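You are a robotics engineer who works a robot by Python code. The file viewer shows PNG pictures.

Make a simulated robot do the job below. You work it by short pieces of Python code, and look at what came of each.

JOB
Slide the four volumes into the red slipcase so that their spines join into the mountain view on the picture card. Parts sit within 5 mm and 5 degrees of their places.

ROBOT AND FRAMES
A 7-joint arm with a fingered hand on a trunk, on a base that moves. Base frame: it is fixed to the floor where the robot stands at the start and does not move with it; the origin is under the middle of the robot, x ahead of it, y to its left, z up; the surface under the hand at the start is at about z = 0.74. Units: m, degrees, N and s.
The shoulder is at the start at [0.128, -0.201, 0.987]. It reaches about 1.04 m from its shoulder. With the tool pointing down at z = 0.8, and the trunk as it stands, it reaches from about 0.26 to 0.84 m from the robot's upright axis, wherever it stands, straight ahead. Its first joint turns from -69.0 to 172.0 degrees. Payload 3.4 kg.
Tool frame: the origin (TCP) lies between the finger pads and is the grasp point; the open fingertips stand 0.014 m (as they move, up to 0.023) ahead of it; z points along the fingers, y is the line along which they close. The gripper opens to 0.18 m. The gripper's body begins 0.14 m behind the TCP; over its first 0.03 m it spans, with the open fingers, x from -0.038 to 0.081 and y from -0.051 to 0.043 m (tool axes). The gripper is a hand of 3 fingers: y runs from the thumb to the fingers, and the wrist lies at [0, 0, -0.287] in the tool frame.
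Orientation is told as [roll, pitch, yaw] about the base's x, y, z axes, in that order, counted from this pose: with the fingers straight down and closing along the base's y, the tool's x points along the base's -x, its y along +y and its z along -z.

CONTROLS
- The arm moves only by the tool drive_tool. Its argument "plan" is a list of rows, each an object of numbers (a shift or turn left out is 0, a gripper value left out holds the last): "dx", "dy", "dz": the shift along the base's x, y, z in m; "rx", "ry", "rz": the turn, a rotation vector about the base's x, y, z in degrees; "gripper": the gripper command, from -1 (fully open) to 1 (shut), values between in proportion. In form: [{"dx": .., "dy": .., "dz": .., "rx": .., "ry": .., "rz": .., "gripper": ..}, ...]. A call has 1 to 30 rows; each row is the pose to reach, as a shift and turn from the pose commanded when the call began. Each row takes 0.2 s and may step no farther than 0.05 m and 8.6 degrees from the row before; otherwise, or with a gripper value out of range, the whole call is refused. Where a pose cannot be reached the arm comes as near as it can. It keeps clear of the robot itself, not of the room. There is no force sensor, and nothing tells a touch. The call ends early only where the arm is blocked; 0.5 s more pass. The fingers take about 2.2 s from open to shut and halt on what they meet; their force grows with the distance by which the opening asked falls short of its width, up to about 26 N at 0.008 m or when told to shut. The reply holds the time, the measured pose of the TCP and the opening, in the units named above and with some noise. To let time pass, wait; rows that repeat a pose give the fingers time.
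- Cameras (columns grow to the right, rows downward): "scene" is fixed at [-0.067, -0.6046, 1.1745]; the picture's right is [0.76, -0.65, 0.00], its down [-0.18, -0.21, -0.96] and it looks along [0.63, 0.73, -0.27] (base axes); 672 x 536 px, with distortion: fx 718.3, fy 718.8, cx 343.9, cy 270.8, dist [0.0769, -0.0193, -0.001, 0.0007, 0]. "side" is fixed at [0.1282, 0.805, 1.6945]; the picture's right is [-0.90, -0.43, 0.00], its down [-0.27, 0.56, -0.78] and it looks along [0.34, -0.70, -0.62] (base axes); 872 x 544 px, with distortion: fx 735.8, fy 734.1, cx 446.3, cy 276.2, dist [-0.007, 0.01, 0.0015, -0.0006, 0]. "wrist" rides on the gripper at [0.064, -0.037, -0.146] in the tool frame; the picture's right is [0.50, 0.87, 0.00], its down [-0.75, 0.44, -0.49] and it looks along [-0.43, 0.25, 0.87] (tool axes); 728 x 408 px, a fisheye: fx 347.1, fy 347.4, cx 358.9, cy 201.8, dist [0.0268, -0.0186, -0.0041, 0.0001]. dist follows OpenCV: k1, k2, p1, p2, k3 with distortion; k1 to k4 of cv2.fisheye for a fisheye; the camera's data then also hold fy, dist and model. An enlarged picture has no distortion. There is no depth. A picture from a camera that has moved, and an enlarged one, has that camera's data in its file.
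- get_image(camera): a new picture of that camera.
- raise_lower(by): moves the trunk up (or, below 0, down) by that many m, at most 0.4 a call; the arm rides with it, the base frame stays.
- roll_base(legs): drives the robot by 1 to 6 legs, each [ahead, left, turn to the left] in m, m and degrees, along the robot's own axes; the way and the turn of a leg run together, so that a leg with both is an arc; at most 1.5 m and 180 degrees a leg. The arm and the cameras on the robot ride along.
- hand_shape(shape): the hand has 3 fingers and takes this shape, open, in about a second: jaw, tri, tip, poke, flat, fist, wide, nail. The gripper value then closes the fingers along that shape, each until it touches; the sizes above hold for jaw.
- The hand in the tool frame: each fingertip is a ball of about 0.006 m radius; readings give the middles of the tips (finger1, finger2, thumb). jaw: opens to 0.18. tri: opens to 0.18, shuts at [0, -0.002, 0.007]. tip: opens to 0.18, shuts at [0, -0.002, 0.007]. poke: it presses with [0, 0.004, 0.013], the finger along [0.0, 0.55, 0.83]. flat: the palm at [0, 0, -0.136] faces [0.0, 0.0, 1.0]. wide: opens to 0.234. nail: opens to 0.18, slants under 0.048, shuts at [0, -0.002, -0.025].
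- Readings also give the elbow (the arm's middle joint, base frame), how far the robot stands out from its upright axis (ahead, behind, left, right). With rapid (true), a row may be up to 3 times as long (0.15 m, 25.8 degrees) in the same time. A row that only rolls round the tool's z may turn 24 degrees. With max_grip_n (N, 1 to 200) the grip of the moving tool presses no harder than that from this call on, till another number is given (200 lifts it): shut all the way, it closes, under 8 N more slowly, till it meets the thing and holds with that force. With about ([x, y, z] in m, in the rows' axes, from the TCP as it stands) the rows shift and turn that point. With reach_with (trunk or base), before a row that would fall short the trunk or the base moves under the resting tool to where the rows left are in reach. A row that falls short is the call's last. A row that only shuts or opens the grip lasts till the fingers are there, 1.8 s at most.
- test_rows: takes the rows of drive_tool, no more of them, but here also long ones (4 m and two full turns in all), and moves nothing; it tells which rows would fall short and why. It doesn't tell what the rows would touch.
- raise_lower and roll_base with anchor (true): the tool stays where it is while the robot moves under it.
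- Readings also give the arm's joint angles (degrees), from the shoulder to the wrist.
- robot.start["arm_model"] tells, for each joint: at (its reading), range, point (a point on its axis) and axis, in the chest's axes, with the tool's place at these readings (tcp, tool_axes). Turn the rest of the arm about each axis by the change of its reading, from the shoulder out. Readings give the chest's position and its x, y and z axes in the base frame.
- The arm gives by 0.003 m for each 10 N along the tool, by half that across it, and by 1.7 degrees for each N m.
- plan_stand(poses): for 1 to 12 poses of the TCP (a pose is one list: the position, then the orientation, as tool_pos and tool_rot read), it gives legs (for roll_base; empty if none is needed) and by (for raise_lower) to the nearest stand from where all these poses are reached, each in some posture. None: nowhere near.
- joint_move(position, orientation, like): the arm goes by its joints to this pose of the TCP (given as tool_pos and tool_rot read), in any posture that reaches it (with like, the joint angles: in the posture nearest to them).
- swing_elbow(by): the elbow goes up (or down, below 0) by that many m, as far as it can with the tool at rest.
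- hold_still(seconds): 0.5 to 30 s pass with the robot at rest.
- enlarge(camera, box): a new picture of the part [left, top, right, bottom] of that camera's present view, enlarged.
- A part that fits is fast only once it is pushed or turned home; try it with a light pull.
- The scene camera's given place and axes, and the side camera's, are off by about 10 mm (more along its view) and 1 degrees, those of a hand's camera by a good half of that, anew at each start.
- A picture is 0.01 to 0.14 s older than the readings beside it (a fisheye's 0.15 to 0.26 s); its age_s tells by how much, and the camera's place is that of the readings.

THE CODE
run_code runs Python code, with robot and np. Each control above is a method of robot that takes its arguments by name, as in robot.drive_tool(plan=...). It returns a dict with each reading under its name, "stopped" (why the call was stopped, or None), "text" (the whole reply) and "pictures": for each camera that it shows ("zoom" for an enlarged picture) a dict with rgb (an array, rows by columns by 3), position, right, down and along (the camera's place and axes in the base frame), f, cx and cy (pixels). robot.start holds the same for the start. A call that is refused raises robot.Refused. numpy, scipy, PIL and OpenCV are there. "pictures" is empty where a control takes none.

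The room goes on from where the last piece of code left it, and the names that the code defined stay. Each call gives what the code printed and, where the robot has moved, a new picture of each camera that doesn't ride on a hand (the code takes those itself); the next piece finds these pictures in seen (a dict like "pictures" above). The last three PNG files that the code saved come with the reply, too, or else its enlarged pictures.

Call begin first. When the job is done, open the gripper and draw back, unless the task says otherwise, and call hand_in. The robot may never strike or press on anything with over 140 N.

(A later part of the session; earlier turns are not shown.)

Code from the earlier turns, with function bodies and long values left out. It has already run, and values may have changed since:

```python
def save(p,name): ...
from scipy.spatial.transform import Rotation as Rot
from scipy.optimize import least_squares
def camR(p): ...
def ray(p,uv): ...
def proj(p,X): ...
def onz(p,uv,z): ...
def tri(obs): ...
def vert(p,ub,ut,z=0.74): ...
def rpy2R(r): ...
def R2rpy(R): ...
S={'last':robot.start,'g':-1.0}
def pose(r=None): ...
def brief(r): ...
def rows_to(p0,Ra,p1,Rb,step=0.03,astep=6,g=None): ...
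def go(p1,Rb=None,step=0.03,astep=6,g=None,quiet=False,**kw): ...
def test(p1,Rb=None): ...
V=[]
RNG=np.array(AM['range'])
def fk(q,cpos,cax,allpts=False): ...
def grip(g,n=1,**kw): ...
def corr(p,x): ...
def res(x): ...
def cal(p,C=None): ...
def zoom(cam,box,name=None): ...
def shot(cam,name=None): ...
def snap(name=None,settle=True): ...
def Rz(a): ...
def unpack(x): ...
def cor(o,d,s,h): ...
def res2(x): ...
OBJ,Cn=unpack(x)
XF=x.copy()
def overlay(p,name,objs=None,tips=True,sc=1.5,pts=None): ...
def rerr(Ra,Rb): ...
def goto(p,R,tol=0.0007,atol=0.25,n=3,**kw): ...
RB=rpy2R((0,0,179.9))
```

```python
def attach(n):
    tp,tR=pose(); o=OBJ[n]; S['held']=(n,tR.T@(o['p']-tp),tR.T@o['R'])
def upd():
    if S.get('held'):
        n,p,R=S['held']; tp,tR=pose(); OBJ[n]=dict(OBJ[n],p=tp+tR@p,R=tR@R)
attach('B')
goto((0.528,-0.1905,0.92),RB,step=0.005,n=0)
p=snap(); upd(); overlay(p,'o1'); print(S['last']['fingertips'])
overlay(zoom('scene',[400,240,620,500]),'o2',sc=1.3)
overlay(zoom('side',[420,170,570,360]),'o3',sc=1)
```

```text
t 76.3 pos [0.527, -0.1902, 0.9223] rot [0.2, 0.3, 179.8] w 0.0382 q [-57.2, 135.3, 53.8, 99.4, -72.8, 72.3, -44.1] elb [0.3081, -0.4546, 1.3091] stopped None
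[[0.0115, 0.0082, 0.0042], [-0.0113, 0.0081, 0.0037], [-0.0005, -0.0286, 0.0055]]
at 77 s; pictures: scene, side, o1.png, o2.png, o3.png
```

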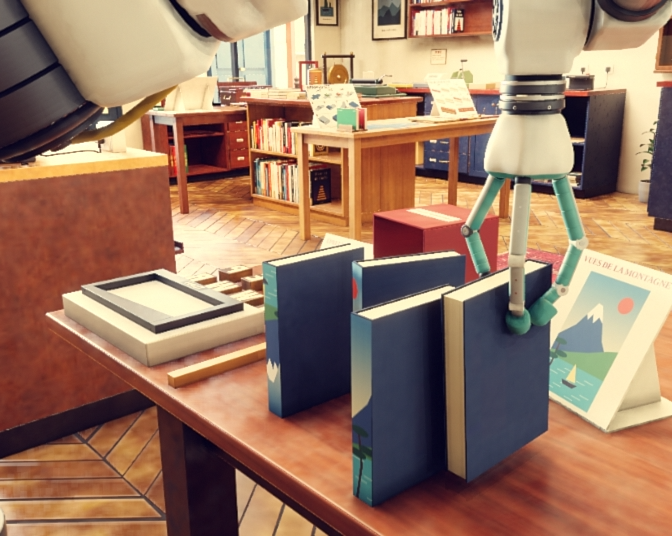

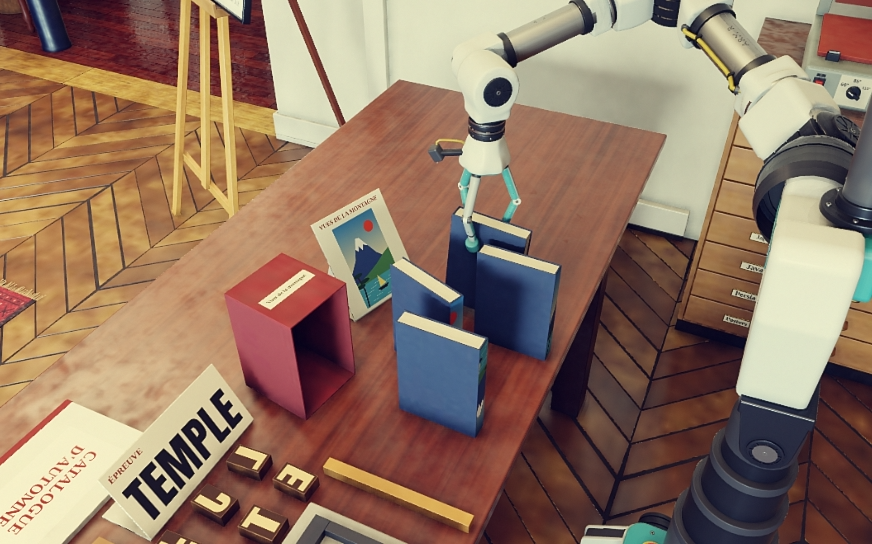

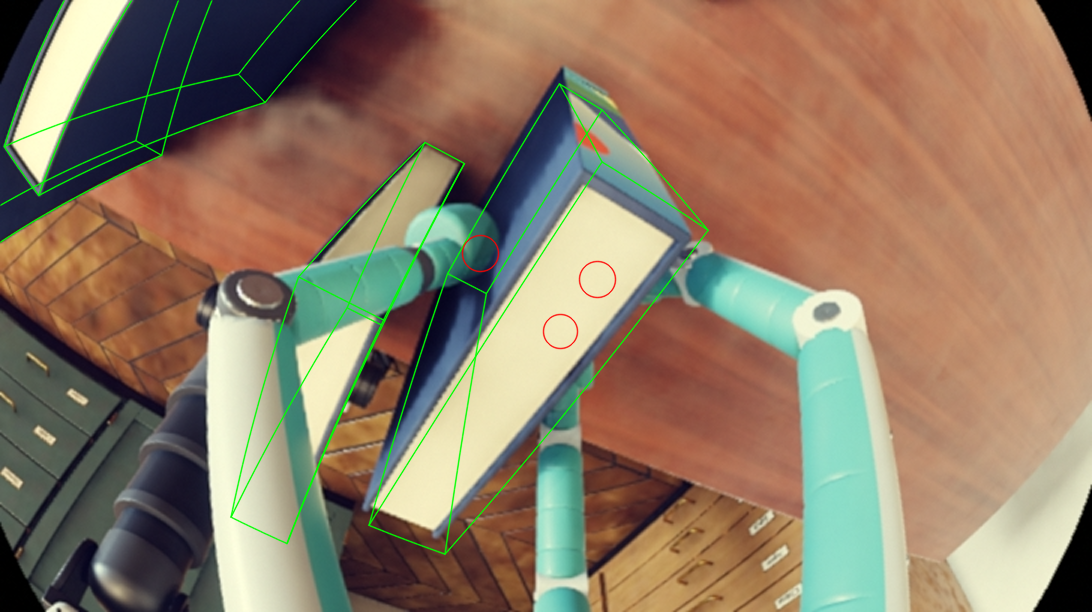

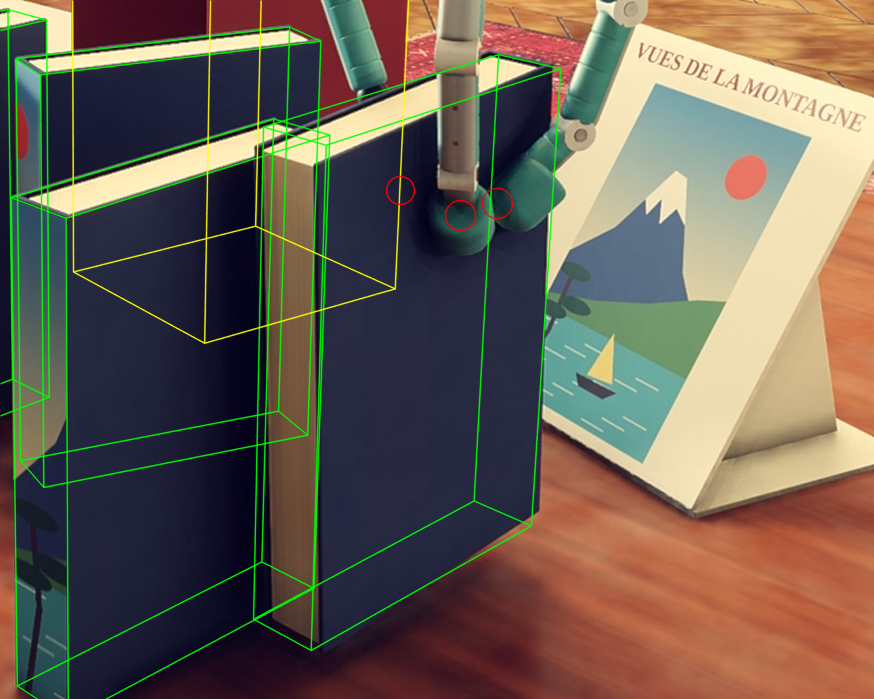

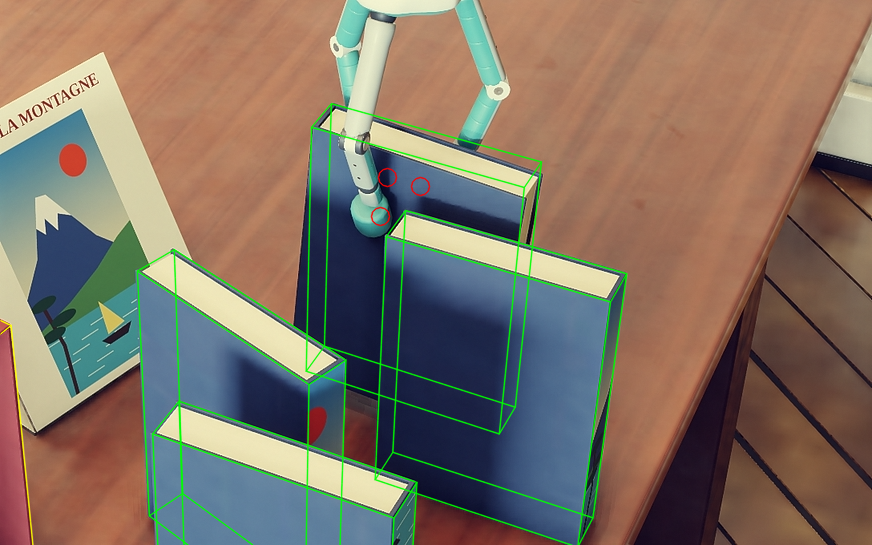

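```python
go((0.528,-0.215,0.93),RB,step=0.008)
go((0.52,-0.34,0.935),RB,step=0.015)
print(test((0.52,-0.34,0.935),rpy2R((0,0,90))))
go((0.52,-0.34,0.935),rpy2R((0,0,90)),astep=5)
print(test((0.52,-0.34,0.935),rpy2R((0,0,0))))
go((0.52,-0.34,0.935),rpy2R((0,0,0)),astep=5)
p=snap(); upd(); overlay(p,'o1'); print(S['last']['fingertips'])
```

```text
t 78.1 pos [0.5278, -0.2146, 0.9283] rot [-0.2, -0.1, -179.7] w 0.0374 q [-54.4, 132.9, 51.0, 99.0, -71.2, 72.8, -48.5] elb [0.294, -0.4681, 1.3155] stopped None
t 80.4 pos [0.5216, -0.3417, 0.9368] rot [0.1, -0.4, 180.0] w 0.0371 q [-45.7, 120.7, 41.8, 96.6, -72.3, 76.3, -63.1] elb [0.2244, -0.5185, 1.3006] stopped None
every row is in reach
fingertips at the last pose, as now bent (base frame): [[0.512, -0.35, 0.93], [0.512, -0.328, 0.929], [0.548, -0.339, 0.928]]
t 85.0 pos [0.5187, -0.3392, 0.9338] rot [0.0, 0.3, 89.9] w 0.037 q [-42.1, 123.0, 35.4, 97.2, -69.8, 72.5, 26.3] elb [0.227, -0.5105, 1.3251] stopped None
every row is in reach
fingertips at the last pose, as now bent (base frame): [[0.51, -0.332, 0.931], [0.532, -0.332, 0.93], [0.521, -0.368, 0.929]]
t 89.0 pos [0.5214, -0.3407, 0.9356] rot [-0.2, 0.2, -0.1] w 0.0368 q [-36.3, 128.0, 24.8, 97.2, -63.3, 66.7, 113.1] elb [0.2265, -0.4981, 1.353] stopped None
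[[0.0106, 0.0081, 0.0038], [-0.0113, 0.0087, 0.0047], [-0.0005, -0.0286, 0.0055]]
at 90 s; pictures: scene, side, o1.png
```

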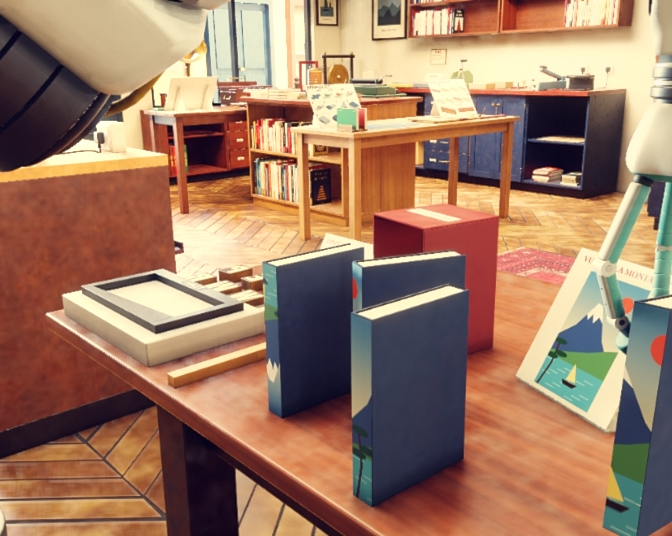

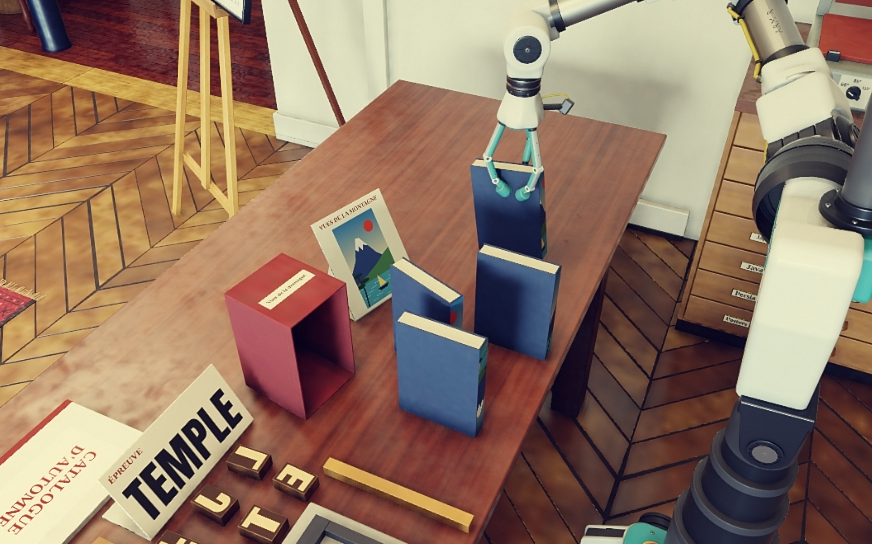

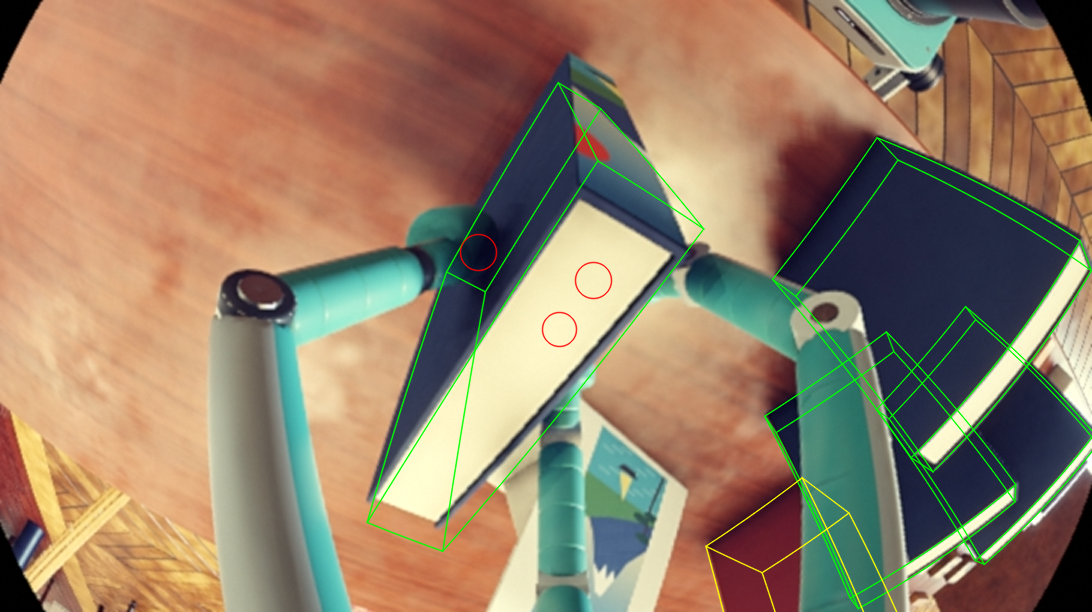

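```python
def eul(R): return Rot.from_matrix(R).as_euler('xyz',degrees=True)
def move_o(o,x,c=None):
    if c is None: c=cor(o,0.5,0,0.5)
    dR=Rot.from_rotvec(x[3:6]).as_matrix(); return dict(o,p=c+dR@(o['p']-c)+x[:3],R=dR@o['R'])
def pickfit(n,obs,planar=False):
    o=OBJ[n]; cs=[(cal(p),l) for p,l in obs]
    def full(x): return np.array([x[0],x[1],0,0,0,x[2]]) if planar else x
    def f(x):
        q=move_o(o,full(x)); return np.concatenate([proj(c,cor(q,d,s,h))-[u,v] for c,l in cs for d,s,h,u,v in l])
    s=least_squares(f,np.zeros(3 if planar else 6),x_scale=0.01); OBJ[n]=move_o(o,full(s.x)); print(n,OBJ[n]['p'],eul(OBJ[n]['R']),'res',np.round(s.fun,1))
l=[(0,-1,1,578,188),(0,1,1,686,256),(0,-1,0,568,53),(0,1,0,615,78),(1,-1,1,369,500),(1,1,1,437,527)]
pickfit('B',[(V[-1],[(d,s,h,u/1.5-0.17,v/1.5-0.17) for d,s,h,u,v in l])]); attach('B')
print(S['held'])
def tool_for(p,R):
    n,hp,hR=S['held']; tR=R@hR.T; return np.array(p)-tR@hp,tR
ZT=XF[15]
tp,tR=tool_for((0.45,-0.225,ZT+0.015),np.eye(3)); print(tp,R2rpy(tR)); print(test(tp,tR))
go(tp,tR,step=0.02,astep=3)
p=snap(); upd(); overlay(p,'o1')
overlay(zoom('scene',[430,240,672,520],'s'),'o2',sc=1.3)
```

```text
B [ 0.4513 -0.3532  0.7839] [-1.0647  7.5398 -0.0414] res [-0.4  0.6  0.5 -0.5  1.1 -0.6 -1.1  0.7 -1.  -0.2  0.9 -0.1]
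('B', array([ 0.0692, -0.0121,  0.1521]), array([[-0.992 ,  0.0034, -0.126 ],
       [ 0.0015,  0.9999,  0.0153],
       [ 0.126 ,  0.0149, -0.9919]]))
[ 0.4995 -0.2154  0.9162] [ 0.881  -7.2374 -0.1943]
every row is in reach
fingertips at the last pose, as now bent (base frame): [[0.49, -0.206, 0.911], [0.511, -0.206, 0.913], [0.5, -0.242, 0.91]]
t 91.6 pos [0.4976, -0.2148, 0.9162] rot [1.3, -7.4, -0.2] w 0.0369 q [-37.2, 137.5, 28.0, 112.2, -69.2, 51.8, 136.3] elb [0.2618, -0.4514, 1.3879] stopped None
at 92 s; pictures: scene, side, o1.png, s.png, o2.png
```

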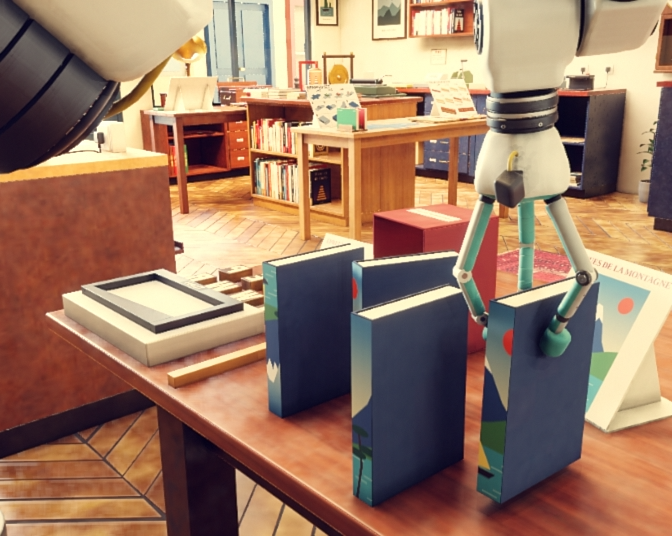

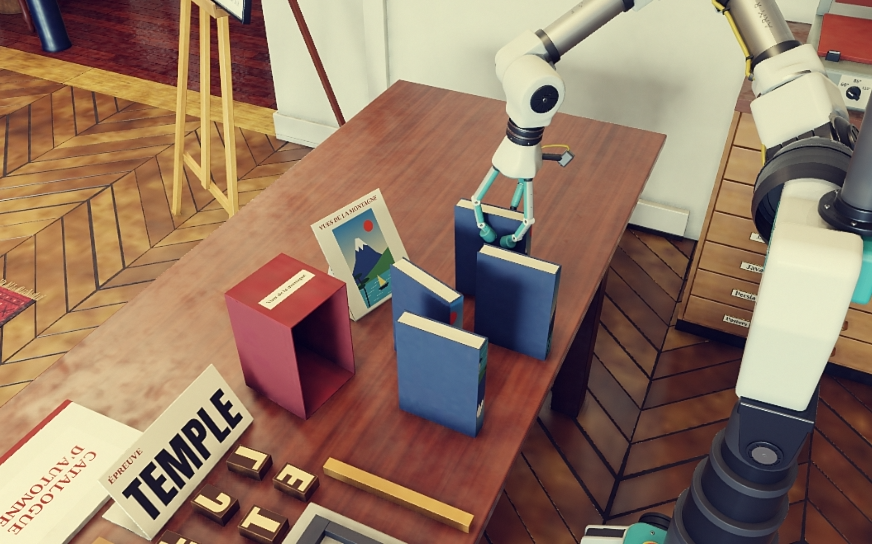

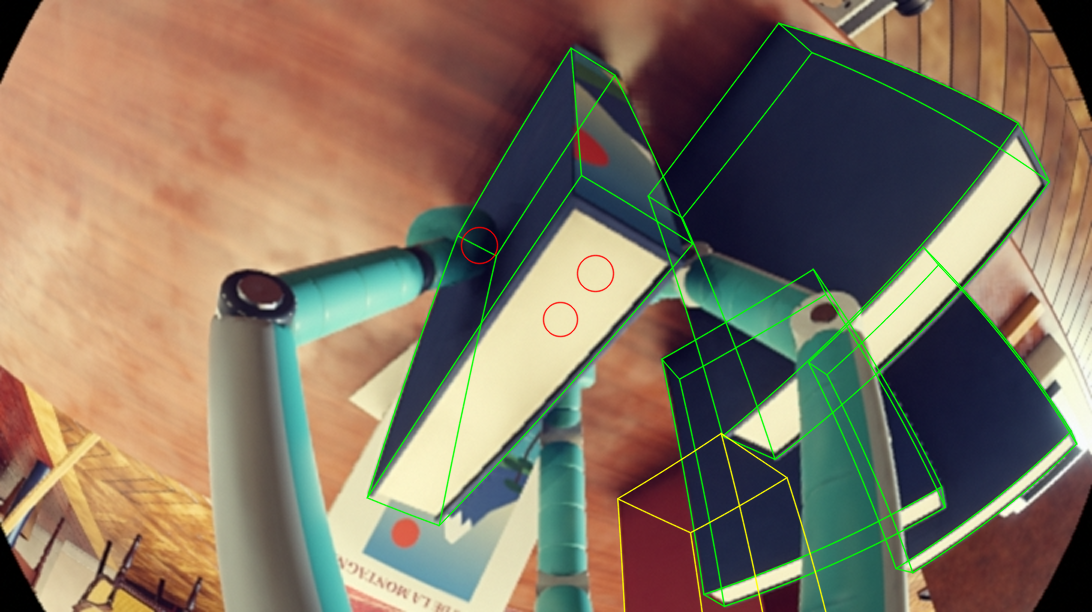

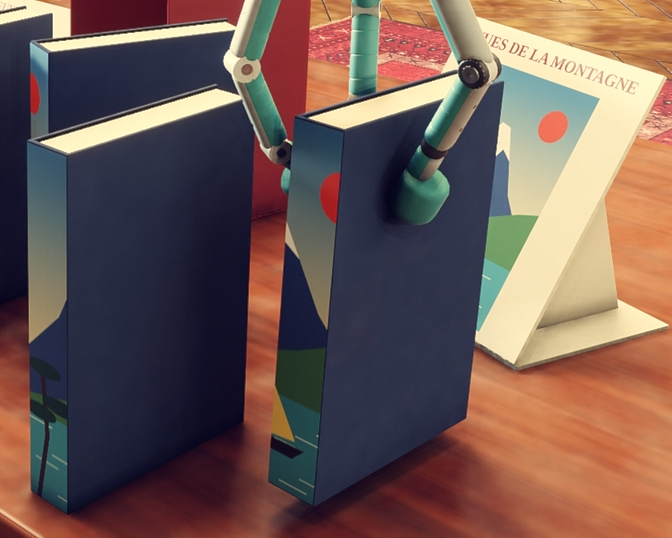

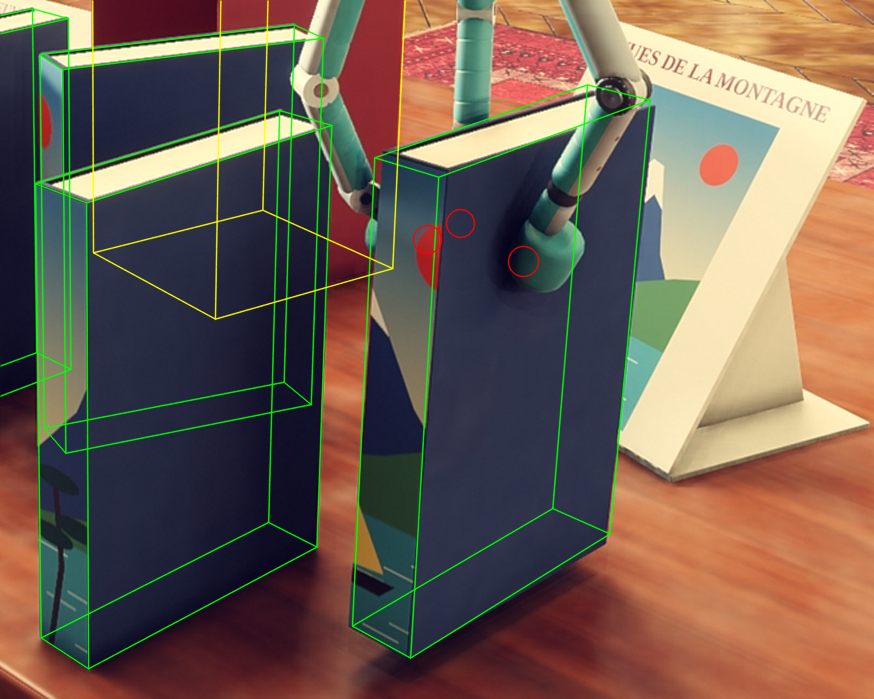

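```python
Rt=rpy2R((0.9,-8.5,-0.2))
go((0.4975,-0.2152,0.9005),Rt,step=0.003)
for g in [0.58,0.5,0.42,0.3,0.1]: grip(g,n=2)
upd(); S['held']=None
p=snap(); overlay(p,'o1')
go((0.49,-0.2152,0.99),Rt,step=0.015)
p=snap(); overlay(p,'o2')
```

```text
t 93.6 pos [0.4989, -0.213, 0.9009] rot [0.8, -8.3, -0.1] w 0.0369 q [-41.3, 135.6, 31.6, 112.8, -75.0, 52.7, 140.3] elb [0.2692, -0.4574, 1.3697] stopped None
g 0.58 w 0.0393 tips [[0.0108, 0.0098, 0.0038], [-0.0107, 0.0099, 0.0047], [-0.0003, -0.0305, 0.0052]] pos [0.4991, -0.213, 0.9008] rot [0.8, -8.4, -0.1] None
g 0.5 w 0.0412 tips [[0.0141, 0.0109, 0.0046], [-0.0141, 0.0106, 0.0061], [0.001, -0.0284, 0.0055]] pos [0.4988, -0.2154, 0.9018] rot [0.7, -8.4, -0.1] None
g 0.42 w 0.0529 tips [[0.0294, 0.0169, 0.0069], [-0.0288, 0.0158, 0.0069], [0.0001, -0.0317, 0.0071]] pos [0.4988, -0.2152, 0.9017] rot [0.7, -8.4, -0.1] None
g 0.3 w 0.0634 tips [[0.0318, 0.0185, 0.0068], [-0.0325, 0.0194, 0.0068], [-0.0006, -0.0375, 0.0069]] pos [0.4988, -0.2152, 0.9018] rot [0.7, -8.4, -0.1] None
g 0.1 w 0.08 tips [[0.04, 0.0222, 0.0068], [-0.0401, 0.0234, 0.0071], [0.0005, -0.0468, 0.0064]] pos [0.4987, -0.2152, 0.9018] rot [0.7, -8.4, -0.1] None
t 100.4 pos [0.4906, -0.2135, 0.9893] rot [0.9, -8.6, -0.1] w 0.0803 q [-30.9, 133.2, 33.8, 113.2, -67.2, 62.2, 135.7] elb [0.2267, -0.469, 1.3952] stopped None
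at 101 s; pictures: scene, side, o1.png, o2.png
```

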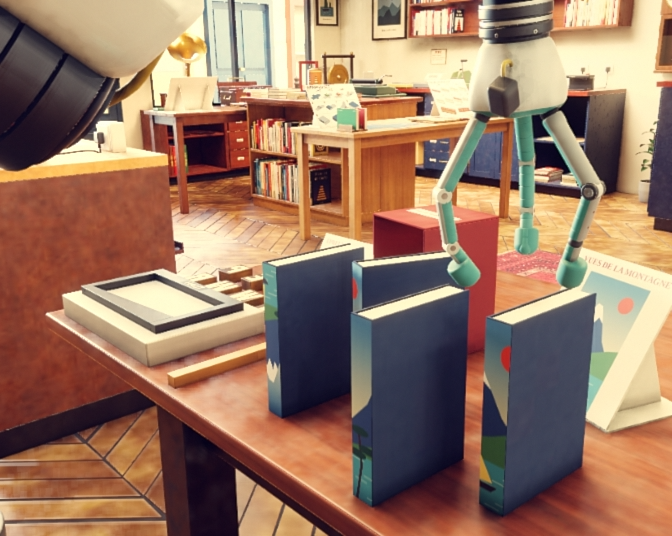

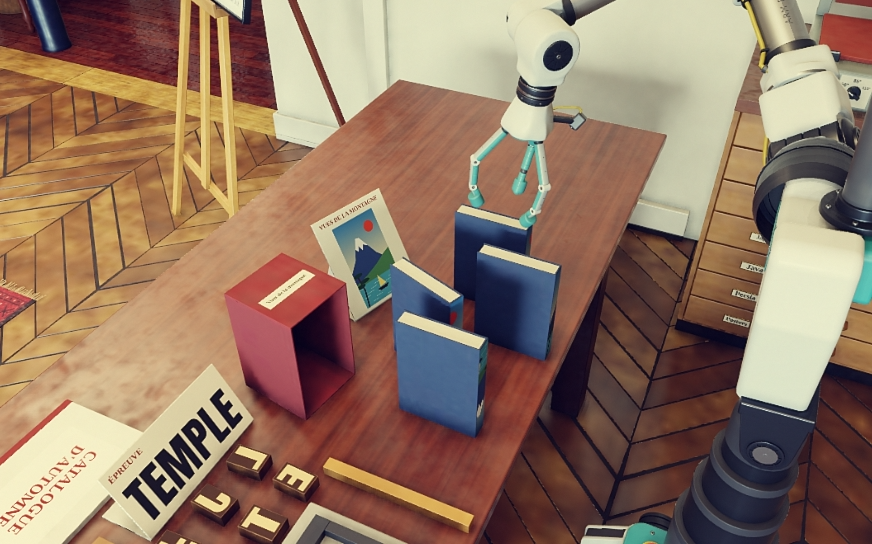

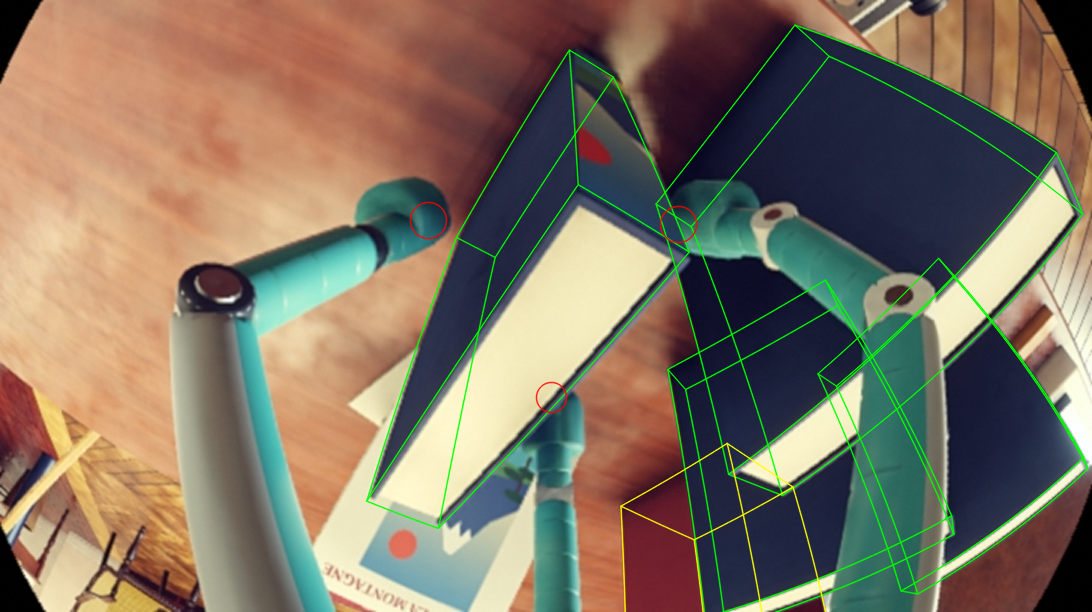

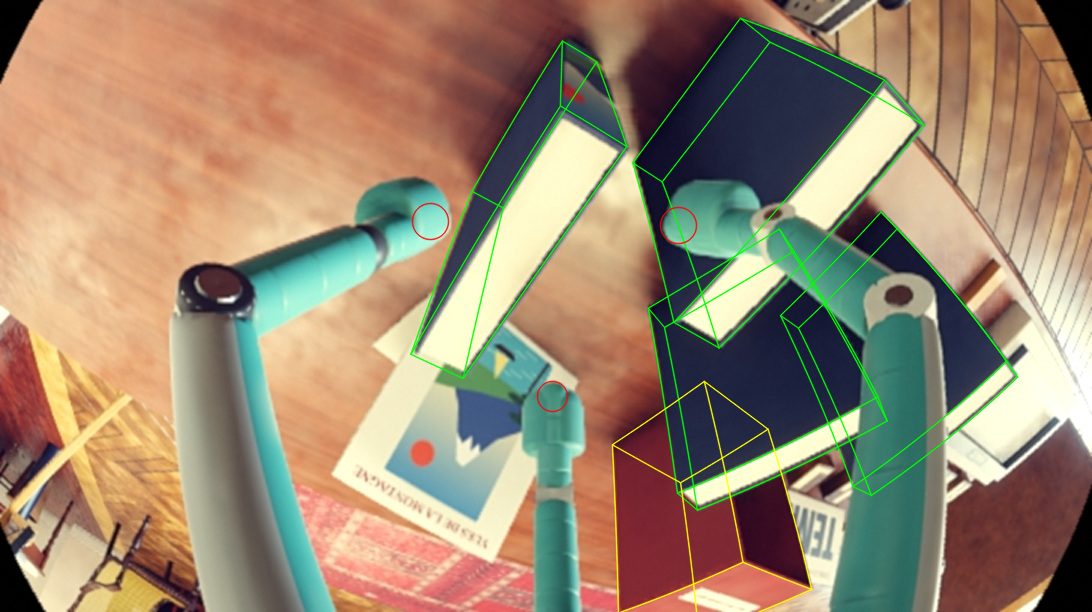

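```python
OBJ['B']=dict(OBJ['B'],p=np.array([0.4505,-0.2255,ZT]),R=np.eye(3))
def Ry(a): return Rot.from_euler('y',a,degrees=True).as_matrix()
def Rx(a): return Rot.from_euler('x',a,degrees=True).as_matrix()
HU=np.array([[0,0,1.],[0,-1,0],[1,0,0]])   # camera up, thumb on the left
HD=np.array([[0,0,1.],[0,1,0],[-1,0,0]])
def H(yaw=0,pitch=0,up=True): return Rz(yaw)@Ry(pitch)@(HU if up else HD)
def ik(p,R,cpos,cax,q0,w=0.002):
    mid=RNG.mean(1); half=(RNG[:,1]-RNG[:,0])/2
    def f(q):
        a,b=fk(q,cpos,cax); return np.r_[(a-p)*10,Rot.from_matrix(b@R.T).as_rotvec(),w*((q-mid)/half)**2*np.sign(q-mid)]
    s=least_squares(f,np.clip(q0,RNG[:,0]+1,RNG[:,1]-1),bounds=(RNG[:,0],RNG[:,1]),x_scale=30,max_nfev=80); return s.x,np.linalg.norm(s.fun[:6])
KP=[('Apre',(0.33,-0.12,0.88),H()),('Aup',(0.43,-0.12,1.11),H()),('over',(0.55,0.19,1.11),H(-8)),('ins1',(0.65,0.17,0.885),H(-8)),('push1',(0.67,0.17,0.8),H(-8,25)),('Dpre',(0.37,0.08,0.84),H()),('Bpre',(0.41,-0.23,0.88),H()),('Cpre',(0.45,0.02,0.88),H(-19)),('ins4',(0.64,0.08,0.885),H(-8))]
r=S['last']
for bx,by in [(-0.24,0.2),(-0.22,0.3)]:
    cpos=np.array(r['chest position'])+[bx,by,0]; q=np.array([20,50,0,100,-60,-30,-30.])
    print(bx,by)
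    for n,p,R in KP:
        q,e=ik(np.array(p),R,cpos,r['chest axes'],q); pts=fk(q,cpos,r['chest axes'],True)[2]
        print(n,np.round(q),round(e,4),np.round(pts[3],2))
print(robot.plan_stand(poses=[[*map(float,p),*map(float,R2rpy(R))] for n,p,R in KP])['text'])
```

```text
-0.24 0.2
Apre [ -15.   57.  -21.  114.  -76.  -38. -147.] 0.0 [-0.24 -0.32  0.97]
Aup [  42.   77.  -57.  127.  -27.  -48. -169.] 0.0 [-0.11 -0.37  1.11]
over [  94.   21. -110.  101.   -5.  -88. -160.] 0.0 [ 0.17 -0.11  1.17]
ins1 [  74.   10. -116.   58.  -21.  -66. -141.] 0.0 [ 0.16 -0.04  1.04]
push1 [  74.    8. -110.   54.    6.  -51. -161.] 0.0 [ 0.16 -0.03  1.04]
Dpre [  47.   44. -100.  107.  -55.  -80. -153.] 0.0 [ 0.   -0.25  0.96]
Bpre [  35.   77.  -74.   96.  -75.  -46. -116.] 0.0 [-0.13 -0.37  1.09]
Cpre [  40.   35.  -77.   98.  -49.  -83. -167.] 0.0 [ 0.   -0.2   0.92]
ins4 [  58.   22.  -83.   64.  -44.  -56. -154.] 0.0 [ 0.1  -0.12  0.97]
-0.22 0.3
Apre [ -24.   80.  -22.  108.  -81.  -50. -118.] 0.0 [-0.19 -0.28  1.1 ]
Aup [  -2.  105.  -24.  118.  -49.  -41. -124.] 0.0 [-0.14 -0.28  1.27]
over [  85.   37. -100.  110.  -14.  -83. -168.] 0.0 [ 0.14 -0.11  1.13]
ins1 [  66.   25. -100.   68.  -35.  -62. -147.] 0.0 [ 0.14 -0.04  1.01]
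push1 [  76.   23. -112.   68.    1.  -51. -157.] 0.0 [ 0.17 -0.02  1.06]
Dpre [  44.   58.  -98.  110.  -62.  -73. -144.] 0.0 [-0.04 -0.21  1.01]
Bpre [ 23.  83. -61.  86. -91. -43. -94.] 0.0 [-0.14 -0.28  1.12]
Cpre [  35.   49.  -73.  104.  -49.  -77. -161.] 0.0 [-0.03 -0.17  0.95]
ins4 [  50.   33.  -73.   71.  -50.  -49. -154.] 0.0 [ 0.07 -0.09  0.96]
solution.py:74: UserWarning: Gimbal lock detected. Setting third angle to zero since it is not possible to uniquely determine all angles.
legs: [[0.075, 0.225, 0.0]]
by: 0.1
at 101 s; pictures: scene, side
```

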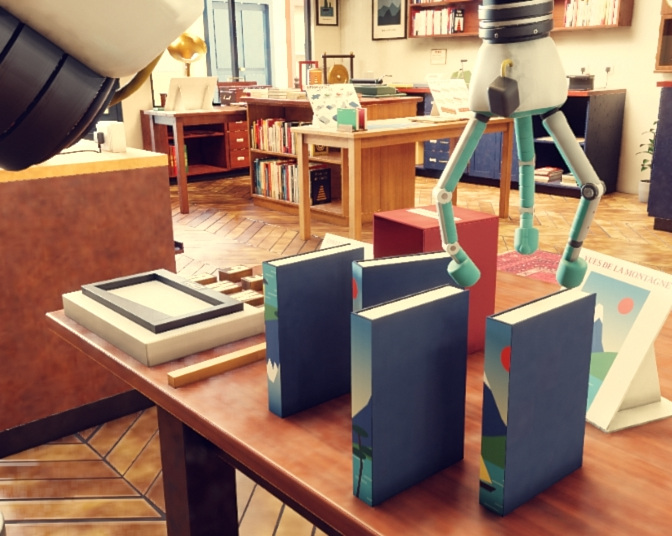

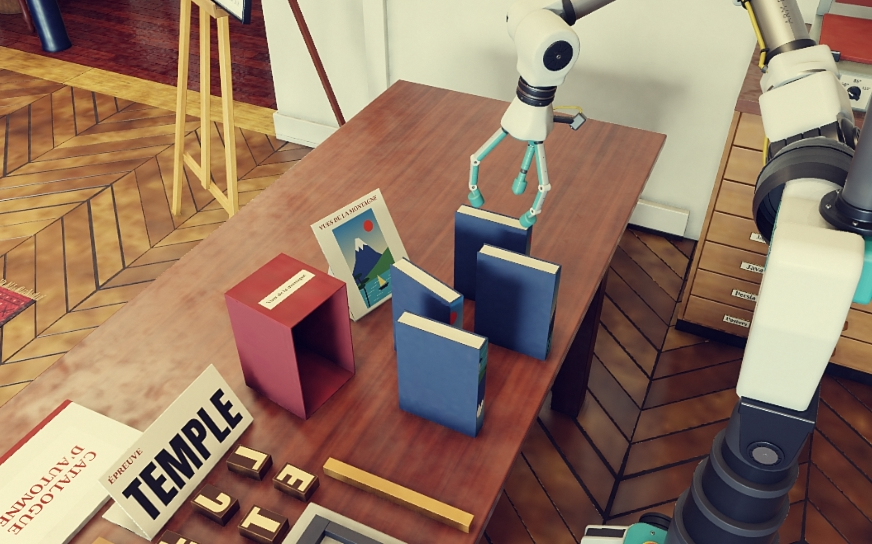

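```python
import warnings; warnings.filterwarnings('ignore')
KP2=[('Apre',(0.33,-0.12,0.88),H()),('Aup',(0.43,-0.12,1.11),H()),('over',(0.55,0.19,1.11),H(-8)),('ins1',(0.65,0.17,0.885),H(-8)),('push1',(0.67,0.17,0.8),H(-8,25)),('Dpre',(0.37,0.08,0.84),H()),('Bpre',(0.41,-0.23,0.88),H()),('Cpre',(0.45,0.02,0.88),H(-19)),('ins4',(0.64,0.08,0.885),H(-8))]
for bx,by in [(-0.22,0.3),(-0.25,0.4)]:
    cpos=np.array(r['chest position'])+[bx,by,0]; q=np.array([-20,50,-22,100,100,40,40.])
    print(bx,by)
    for n,p,R in KP2:
        q,e=ik(np.array(p),R,cpos,r['chest axes'],q,w=0.01); pts=fk(q,cpos,r['chest axes'],True)[2]
        print(n,np.round(q),round(e,4),np.round(pts[3],2))
print(S['last']['stands out'])
```

```text
-0.22 0.3
Apre [-20.  85. -23. 129. 119.  56.  39.] 0.0005 [-0.17 -0.28  1.13]
Aup [ -1. 107.  -8. 131. 161.  44.  32.] 0.0002 [-0.13 -0.27  1.29]
over [ 42.  18. -28. 117. 160.  69. -51.] 0.0001 [ 0.07 -0.01  0.91]
ins1 [ 39.  16. -36.  83. 137.  43. -20.] 0.0001 [0.06 0.01 0.89]
push1 [ 39.   1. -10.  71. 164.  43. -66.] 0.0003 [0.07 0.09 0.89]
Dpre [  2.  50. -36. 128. 128.  50.  -2.] 0.0001 [-0.16 -0.18  0.92]
Bpre [ 10.  84. -44. 108. 112.  43.  55.] 0.0001 [-0.15 -0.28  1.12]
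Cpre [ 12.  37. -29. 120. 136.  61. -17.] 0.0002 [-0.1  -0.12  0.88]
ins4 [ 38.  27. -37.  87. 143.  40. -16.] 0.0001 [ 0.04 -0.06  0.91]
-0.25 0.4
Apre [-32.  57.  17. 115. 111.  15.  35.] 0.0002 [-0.3  -0.13  1.  ]
Aup [-66.  85.  68. 113. 164.  18.  13.] 0.0462 [-0.21 -0.19  1.17]
over [-66. 137.  54. 112. 164.  71.  31.] 0.2192 [ 0.08 -0.05  1.27]
ins1 [-66. 147.  35.  87. 164.  28.  56.] 0.6862 [0.12 0.   1.27]
push1 [-66. 147.  33.  82. 164.  12.  65.] 1.0924 [0.12 0.   1.27]
Dpre [-66. 143.  10. 126. 152.  83.  63.] 0.2275 [ 0.1  -0.03  1.26]
Bpre [-66. 116.   5.  90. 117.  64.  87.] 0.0342 [-0.03 -0.15  1.21]
Cpre [-66. 142.  18. 114. 164.  80.  60.] 0.2105 [ 0.09 -0.03  1.26]
ins4 [-66. 147.  28.  85. 164.  34.  61.] 0.4849 [0.12 0.   1.27]
[0.554, 0.256, 0.239, 0.562]
at 101 s; pictures: none, as the robot has not moved
```

```python
go((0.5,-0.23,1.16),rpy2R((0,-20,0)))
r=robot.roll_base(legs=[[-0.22,0.3,0]]); S['last']=r; print(r['text'])
p=snap(); overlay(p,'o1')
```

```text
t 102.7 pos [0.4999, -0.2304, 1.1589] rot [0.2, -19.9, -0.3] w 0.0803 q [-13.9, 130.3, 38.6, 109.5, -62.8, 74.1, 131.4] elb [0.1532, -0.4806, 1.4292] stopped None
time: 106.0
tool_pos: [0.2799, 0.0671, 1.1572]
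tool_rot: [0.4, -20.0, -0.3]
gripper_width: 0.0803
shape: jaw
fingertips: [[0.04, 0.0222, 0.0068], [-0.0401, 0.0234, 0.0071], [0.0005, -0.0468, 0.0064]]
joint angles: [-13.8, 130.2, 38.5, 109.5, -62.9, 74.1, 131.4]
elbow: [-0.0689, -0.1783, 1.4273]
trunk travel left (down, up): [-0.294, 0.248]
robot x, y, heading: [-0.2198, 0.3003, -0.1]
stands out: [0.558, 0.285, 0.268, 0.578]
chest position: [-0.1941, 0.2929, 1.1877]
chest axes: [[0.9968, 0.0005, -0.0797], [0.0, 1.0, 0.0065], [0.0797, -0.0065, 0.9968]]
at 106 s; pictures: scene, side, o1.png
```

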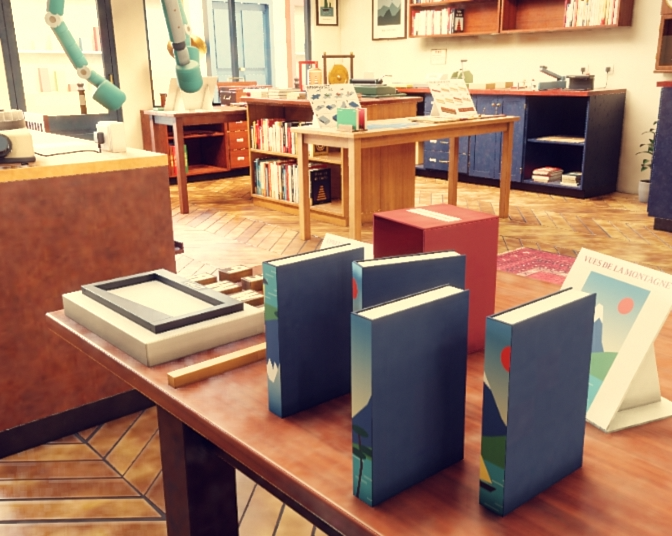

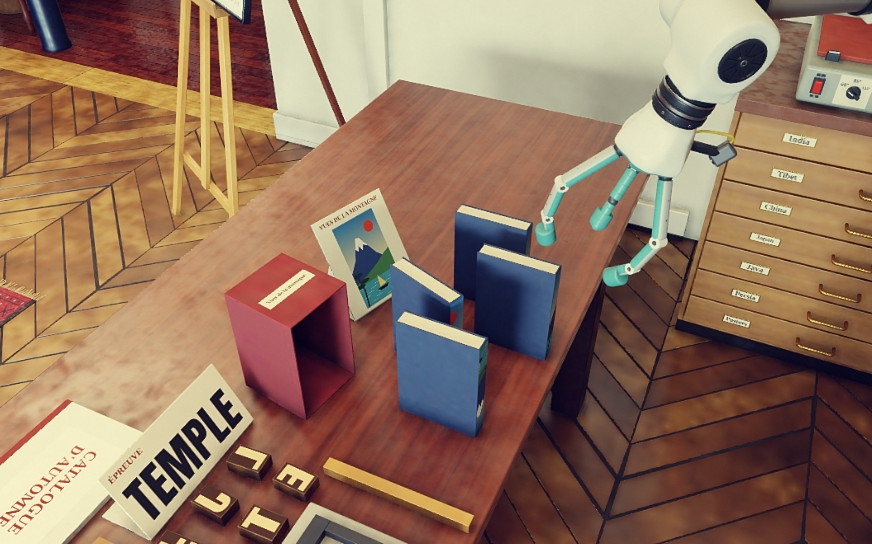

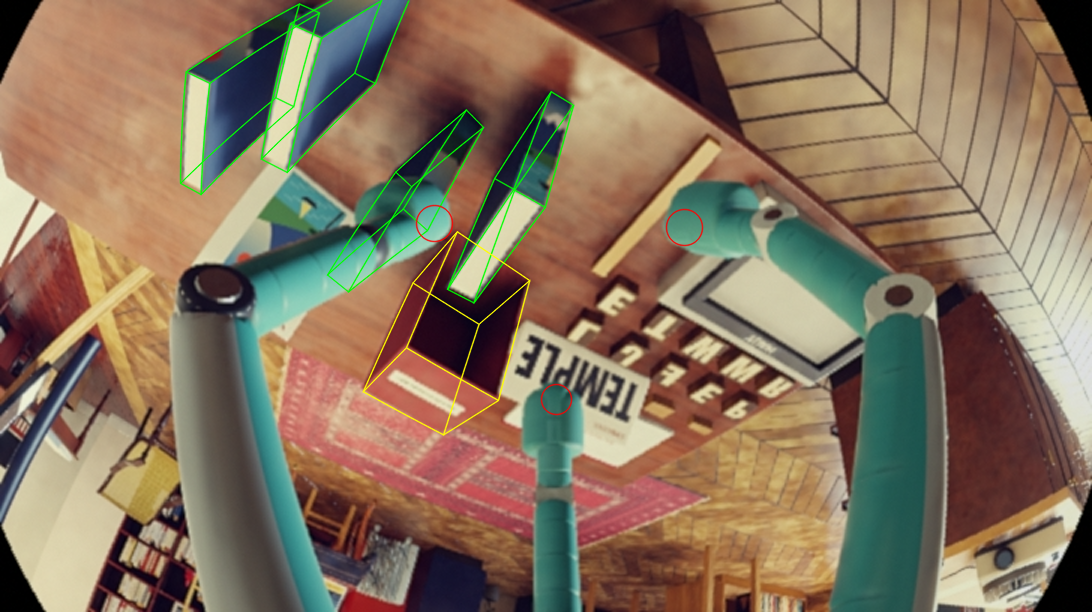

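```python
r=S['last']; cpos=np.array(r['chest position'])
R1=H(0,15); p1=np.array([0.38,-0.03,1.12])
q,e=ik(p1,R1,cpos,r['chest axes'],np.array([10,80,-50,115,-60,-45,-130.]),w=0.01); print(q,e,R2rpy(R1))
# preview of a straight joint path
q0=np.array(r['joint angles'])
for s_ in np.linspace(0,1,7):
    a,b,pts=fk(q0+(q-q0)*s_,cpos,r['chest axes'],True); print(a,pts[5],pts[3])
try:
    r=robot.joint_move(position=list(map(float,p1)),orientation=list(map(float,R2rpy(R1))),like=list(map(float,q))); S['last']=r; brief(r)
except robot.Refused as ex: print(ex)
```

```text
[  -0.9489  126.0493  -22.5378  138.0501  -21.3195  -44.1305 -130.1555] 0.0001659117989037069 [  0.  75. 180.]
[0.2767 0.0753 1.1601] [0.1784 0.0763 1.4299] [-0.0711 -0.1797  1.4285]
[0.2913 0.1241 1.1289] [0.1794 0.0581 1.3851] [-0.0793 -0.186   1.4246]
[0.3097 0.157  1.1179] [0.1744 0.0385 1.3419] [-0.0881 -0.1925  1.4202]
[0.3358 0.1625 1.1211] [0.1638 0.0189 1.3008] [-0.0974 -0.1989  1.4153]
[0.365  0.1322 1.1282] [0.1479 0.0002 1.2623] [-0.1072 -0.2054  1.41  ]
[0.385  0.0651 1.1294] [ 0.1273 -0.0163  1.2267] [-0.1175 -0.2116  1.4043]
[ 0.38 -0.03  1.12] [ 0.1026 -0.03    1.1944] [-0.1283 -0.2175  1.3984]
t 112.0 pos [0.379, -0.0298, 1.1192] rot [-0.2, 74.8, 179.9] w 0.0803 q [-1.2, 128.4, -22.6, 139.0, -21.8, -45.1, -128.0] elb [-0.1258, -0.2118, 1.409] stopped None
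at 112 s; pictures: scene, side
```

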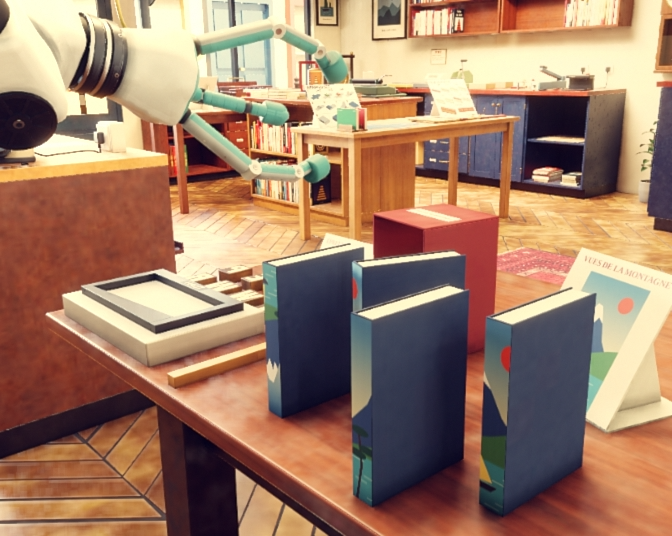

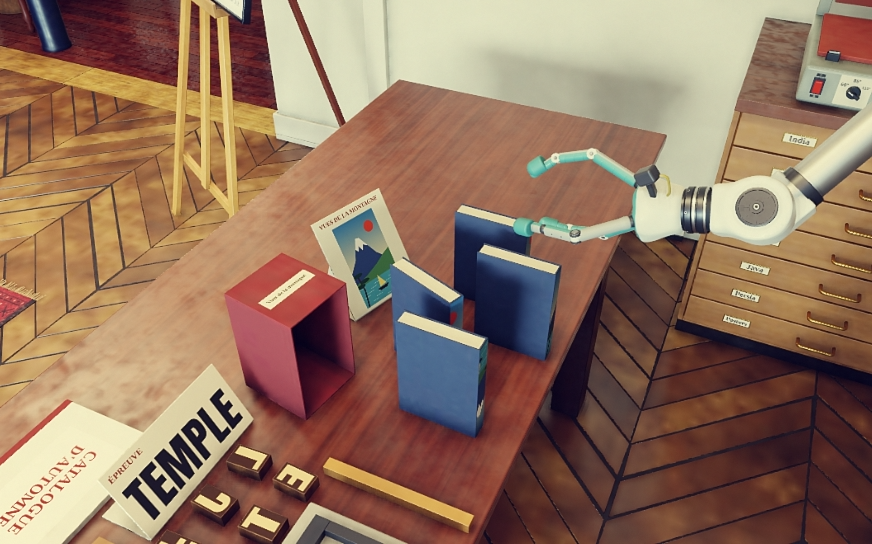

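```python
def testpath(wps):
    p0,Ra=pose(); rows=[]
    for p,R in wps:
        rows.append(dict(zip(['dx','dy','dz','rx','ry','rz'],map(float,np.r_[np.array(p)-p0,rerr(R,Ra)]))))
    return robot.test_rows(plan=rows)['text'].split('\n')[0]
wps=[((0.5,0.2,1.1),H(-8,5)),((0.55,0.21,0.89),H(-8)),((0.65,0.17,0.885),H(-8)),((0.67,0.17,0.8),H(-8,25))]
t=testpath(wps); print(t)
if 'every' in t:
    go(*wps[0]); go((0.54,0.21,0.98),H(-8))
    p=snap(); overlay(p,'o1')
```

```text
would fall short: row 1, 2, 3, 4 (row 1: joint 1, 2 at its end (1 is at the shoulder); short by 0.008 m and 0.0 degrees; another posture of the arm reaches the last pose; with reach_with the robot looks for a place from which the rows are in reach)
at 112 s; pictures: scene, side
```

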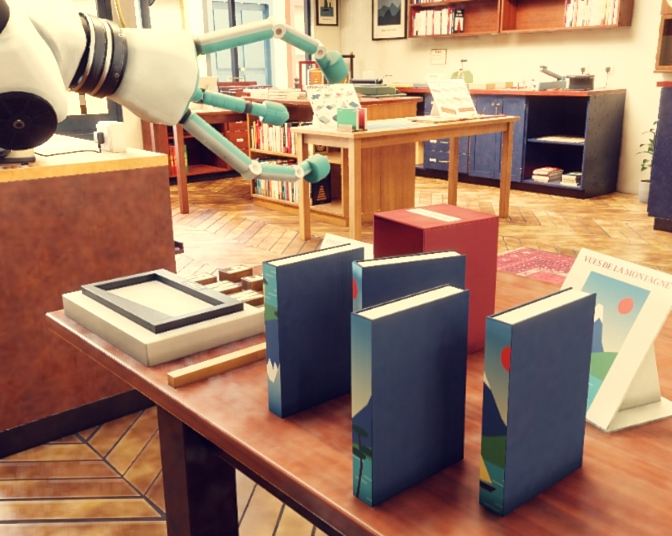

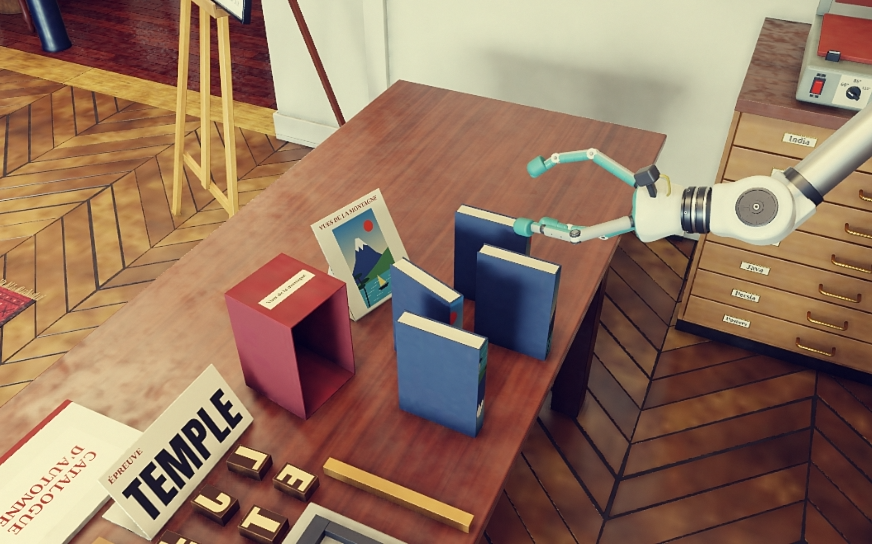

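```python
r=robot.swing_elbow(by=-0.22); S['last']=r; brief(r)
t=testpath(wps); print(t)
```

```text
t 113.7 pos [0.3797, -0.0302, 1.1208] rot [0.1, 74.7, -179.7] w 0.0803 q [14.2, 97.2, -24.7, 143.2, 0.1, -50.0, -173.9] elb [-0.1559, -0.2834, 1.226] stopped None
would fall short: row 1, 2, 3, 4 (row 1: joint 1, 2 at its end (1 is at the shoulder); short by 0.009 m and 1.0 degrees; another posture of the arm reaches the last pose; with reach_with the robot looks for a place from which the rows are in reach)
at 114 s; pictures: scene, side
```

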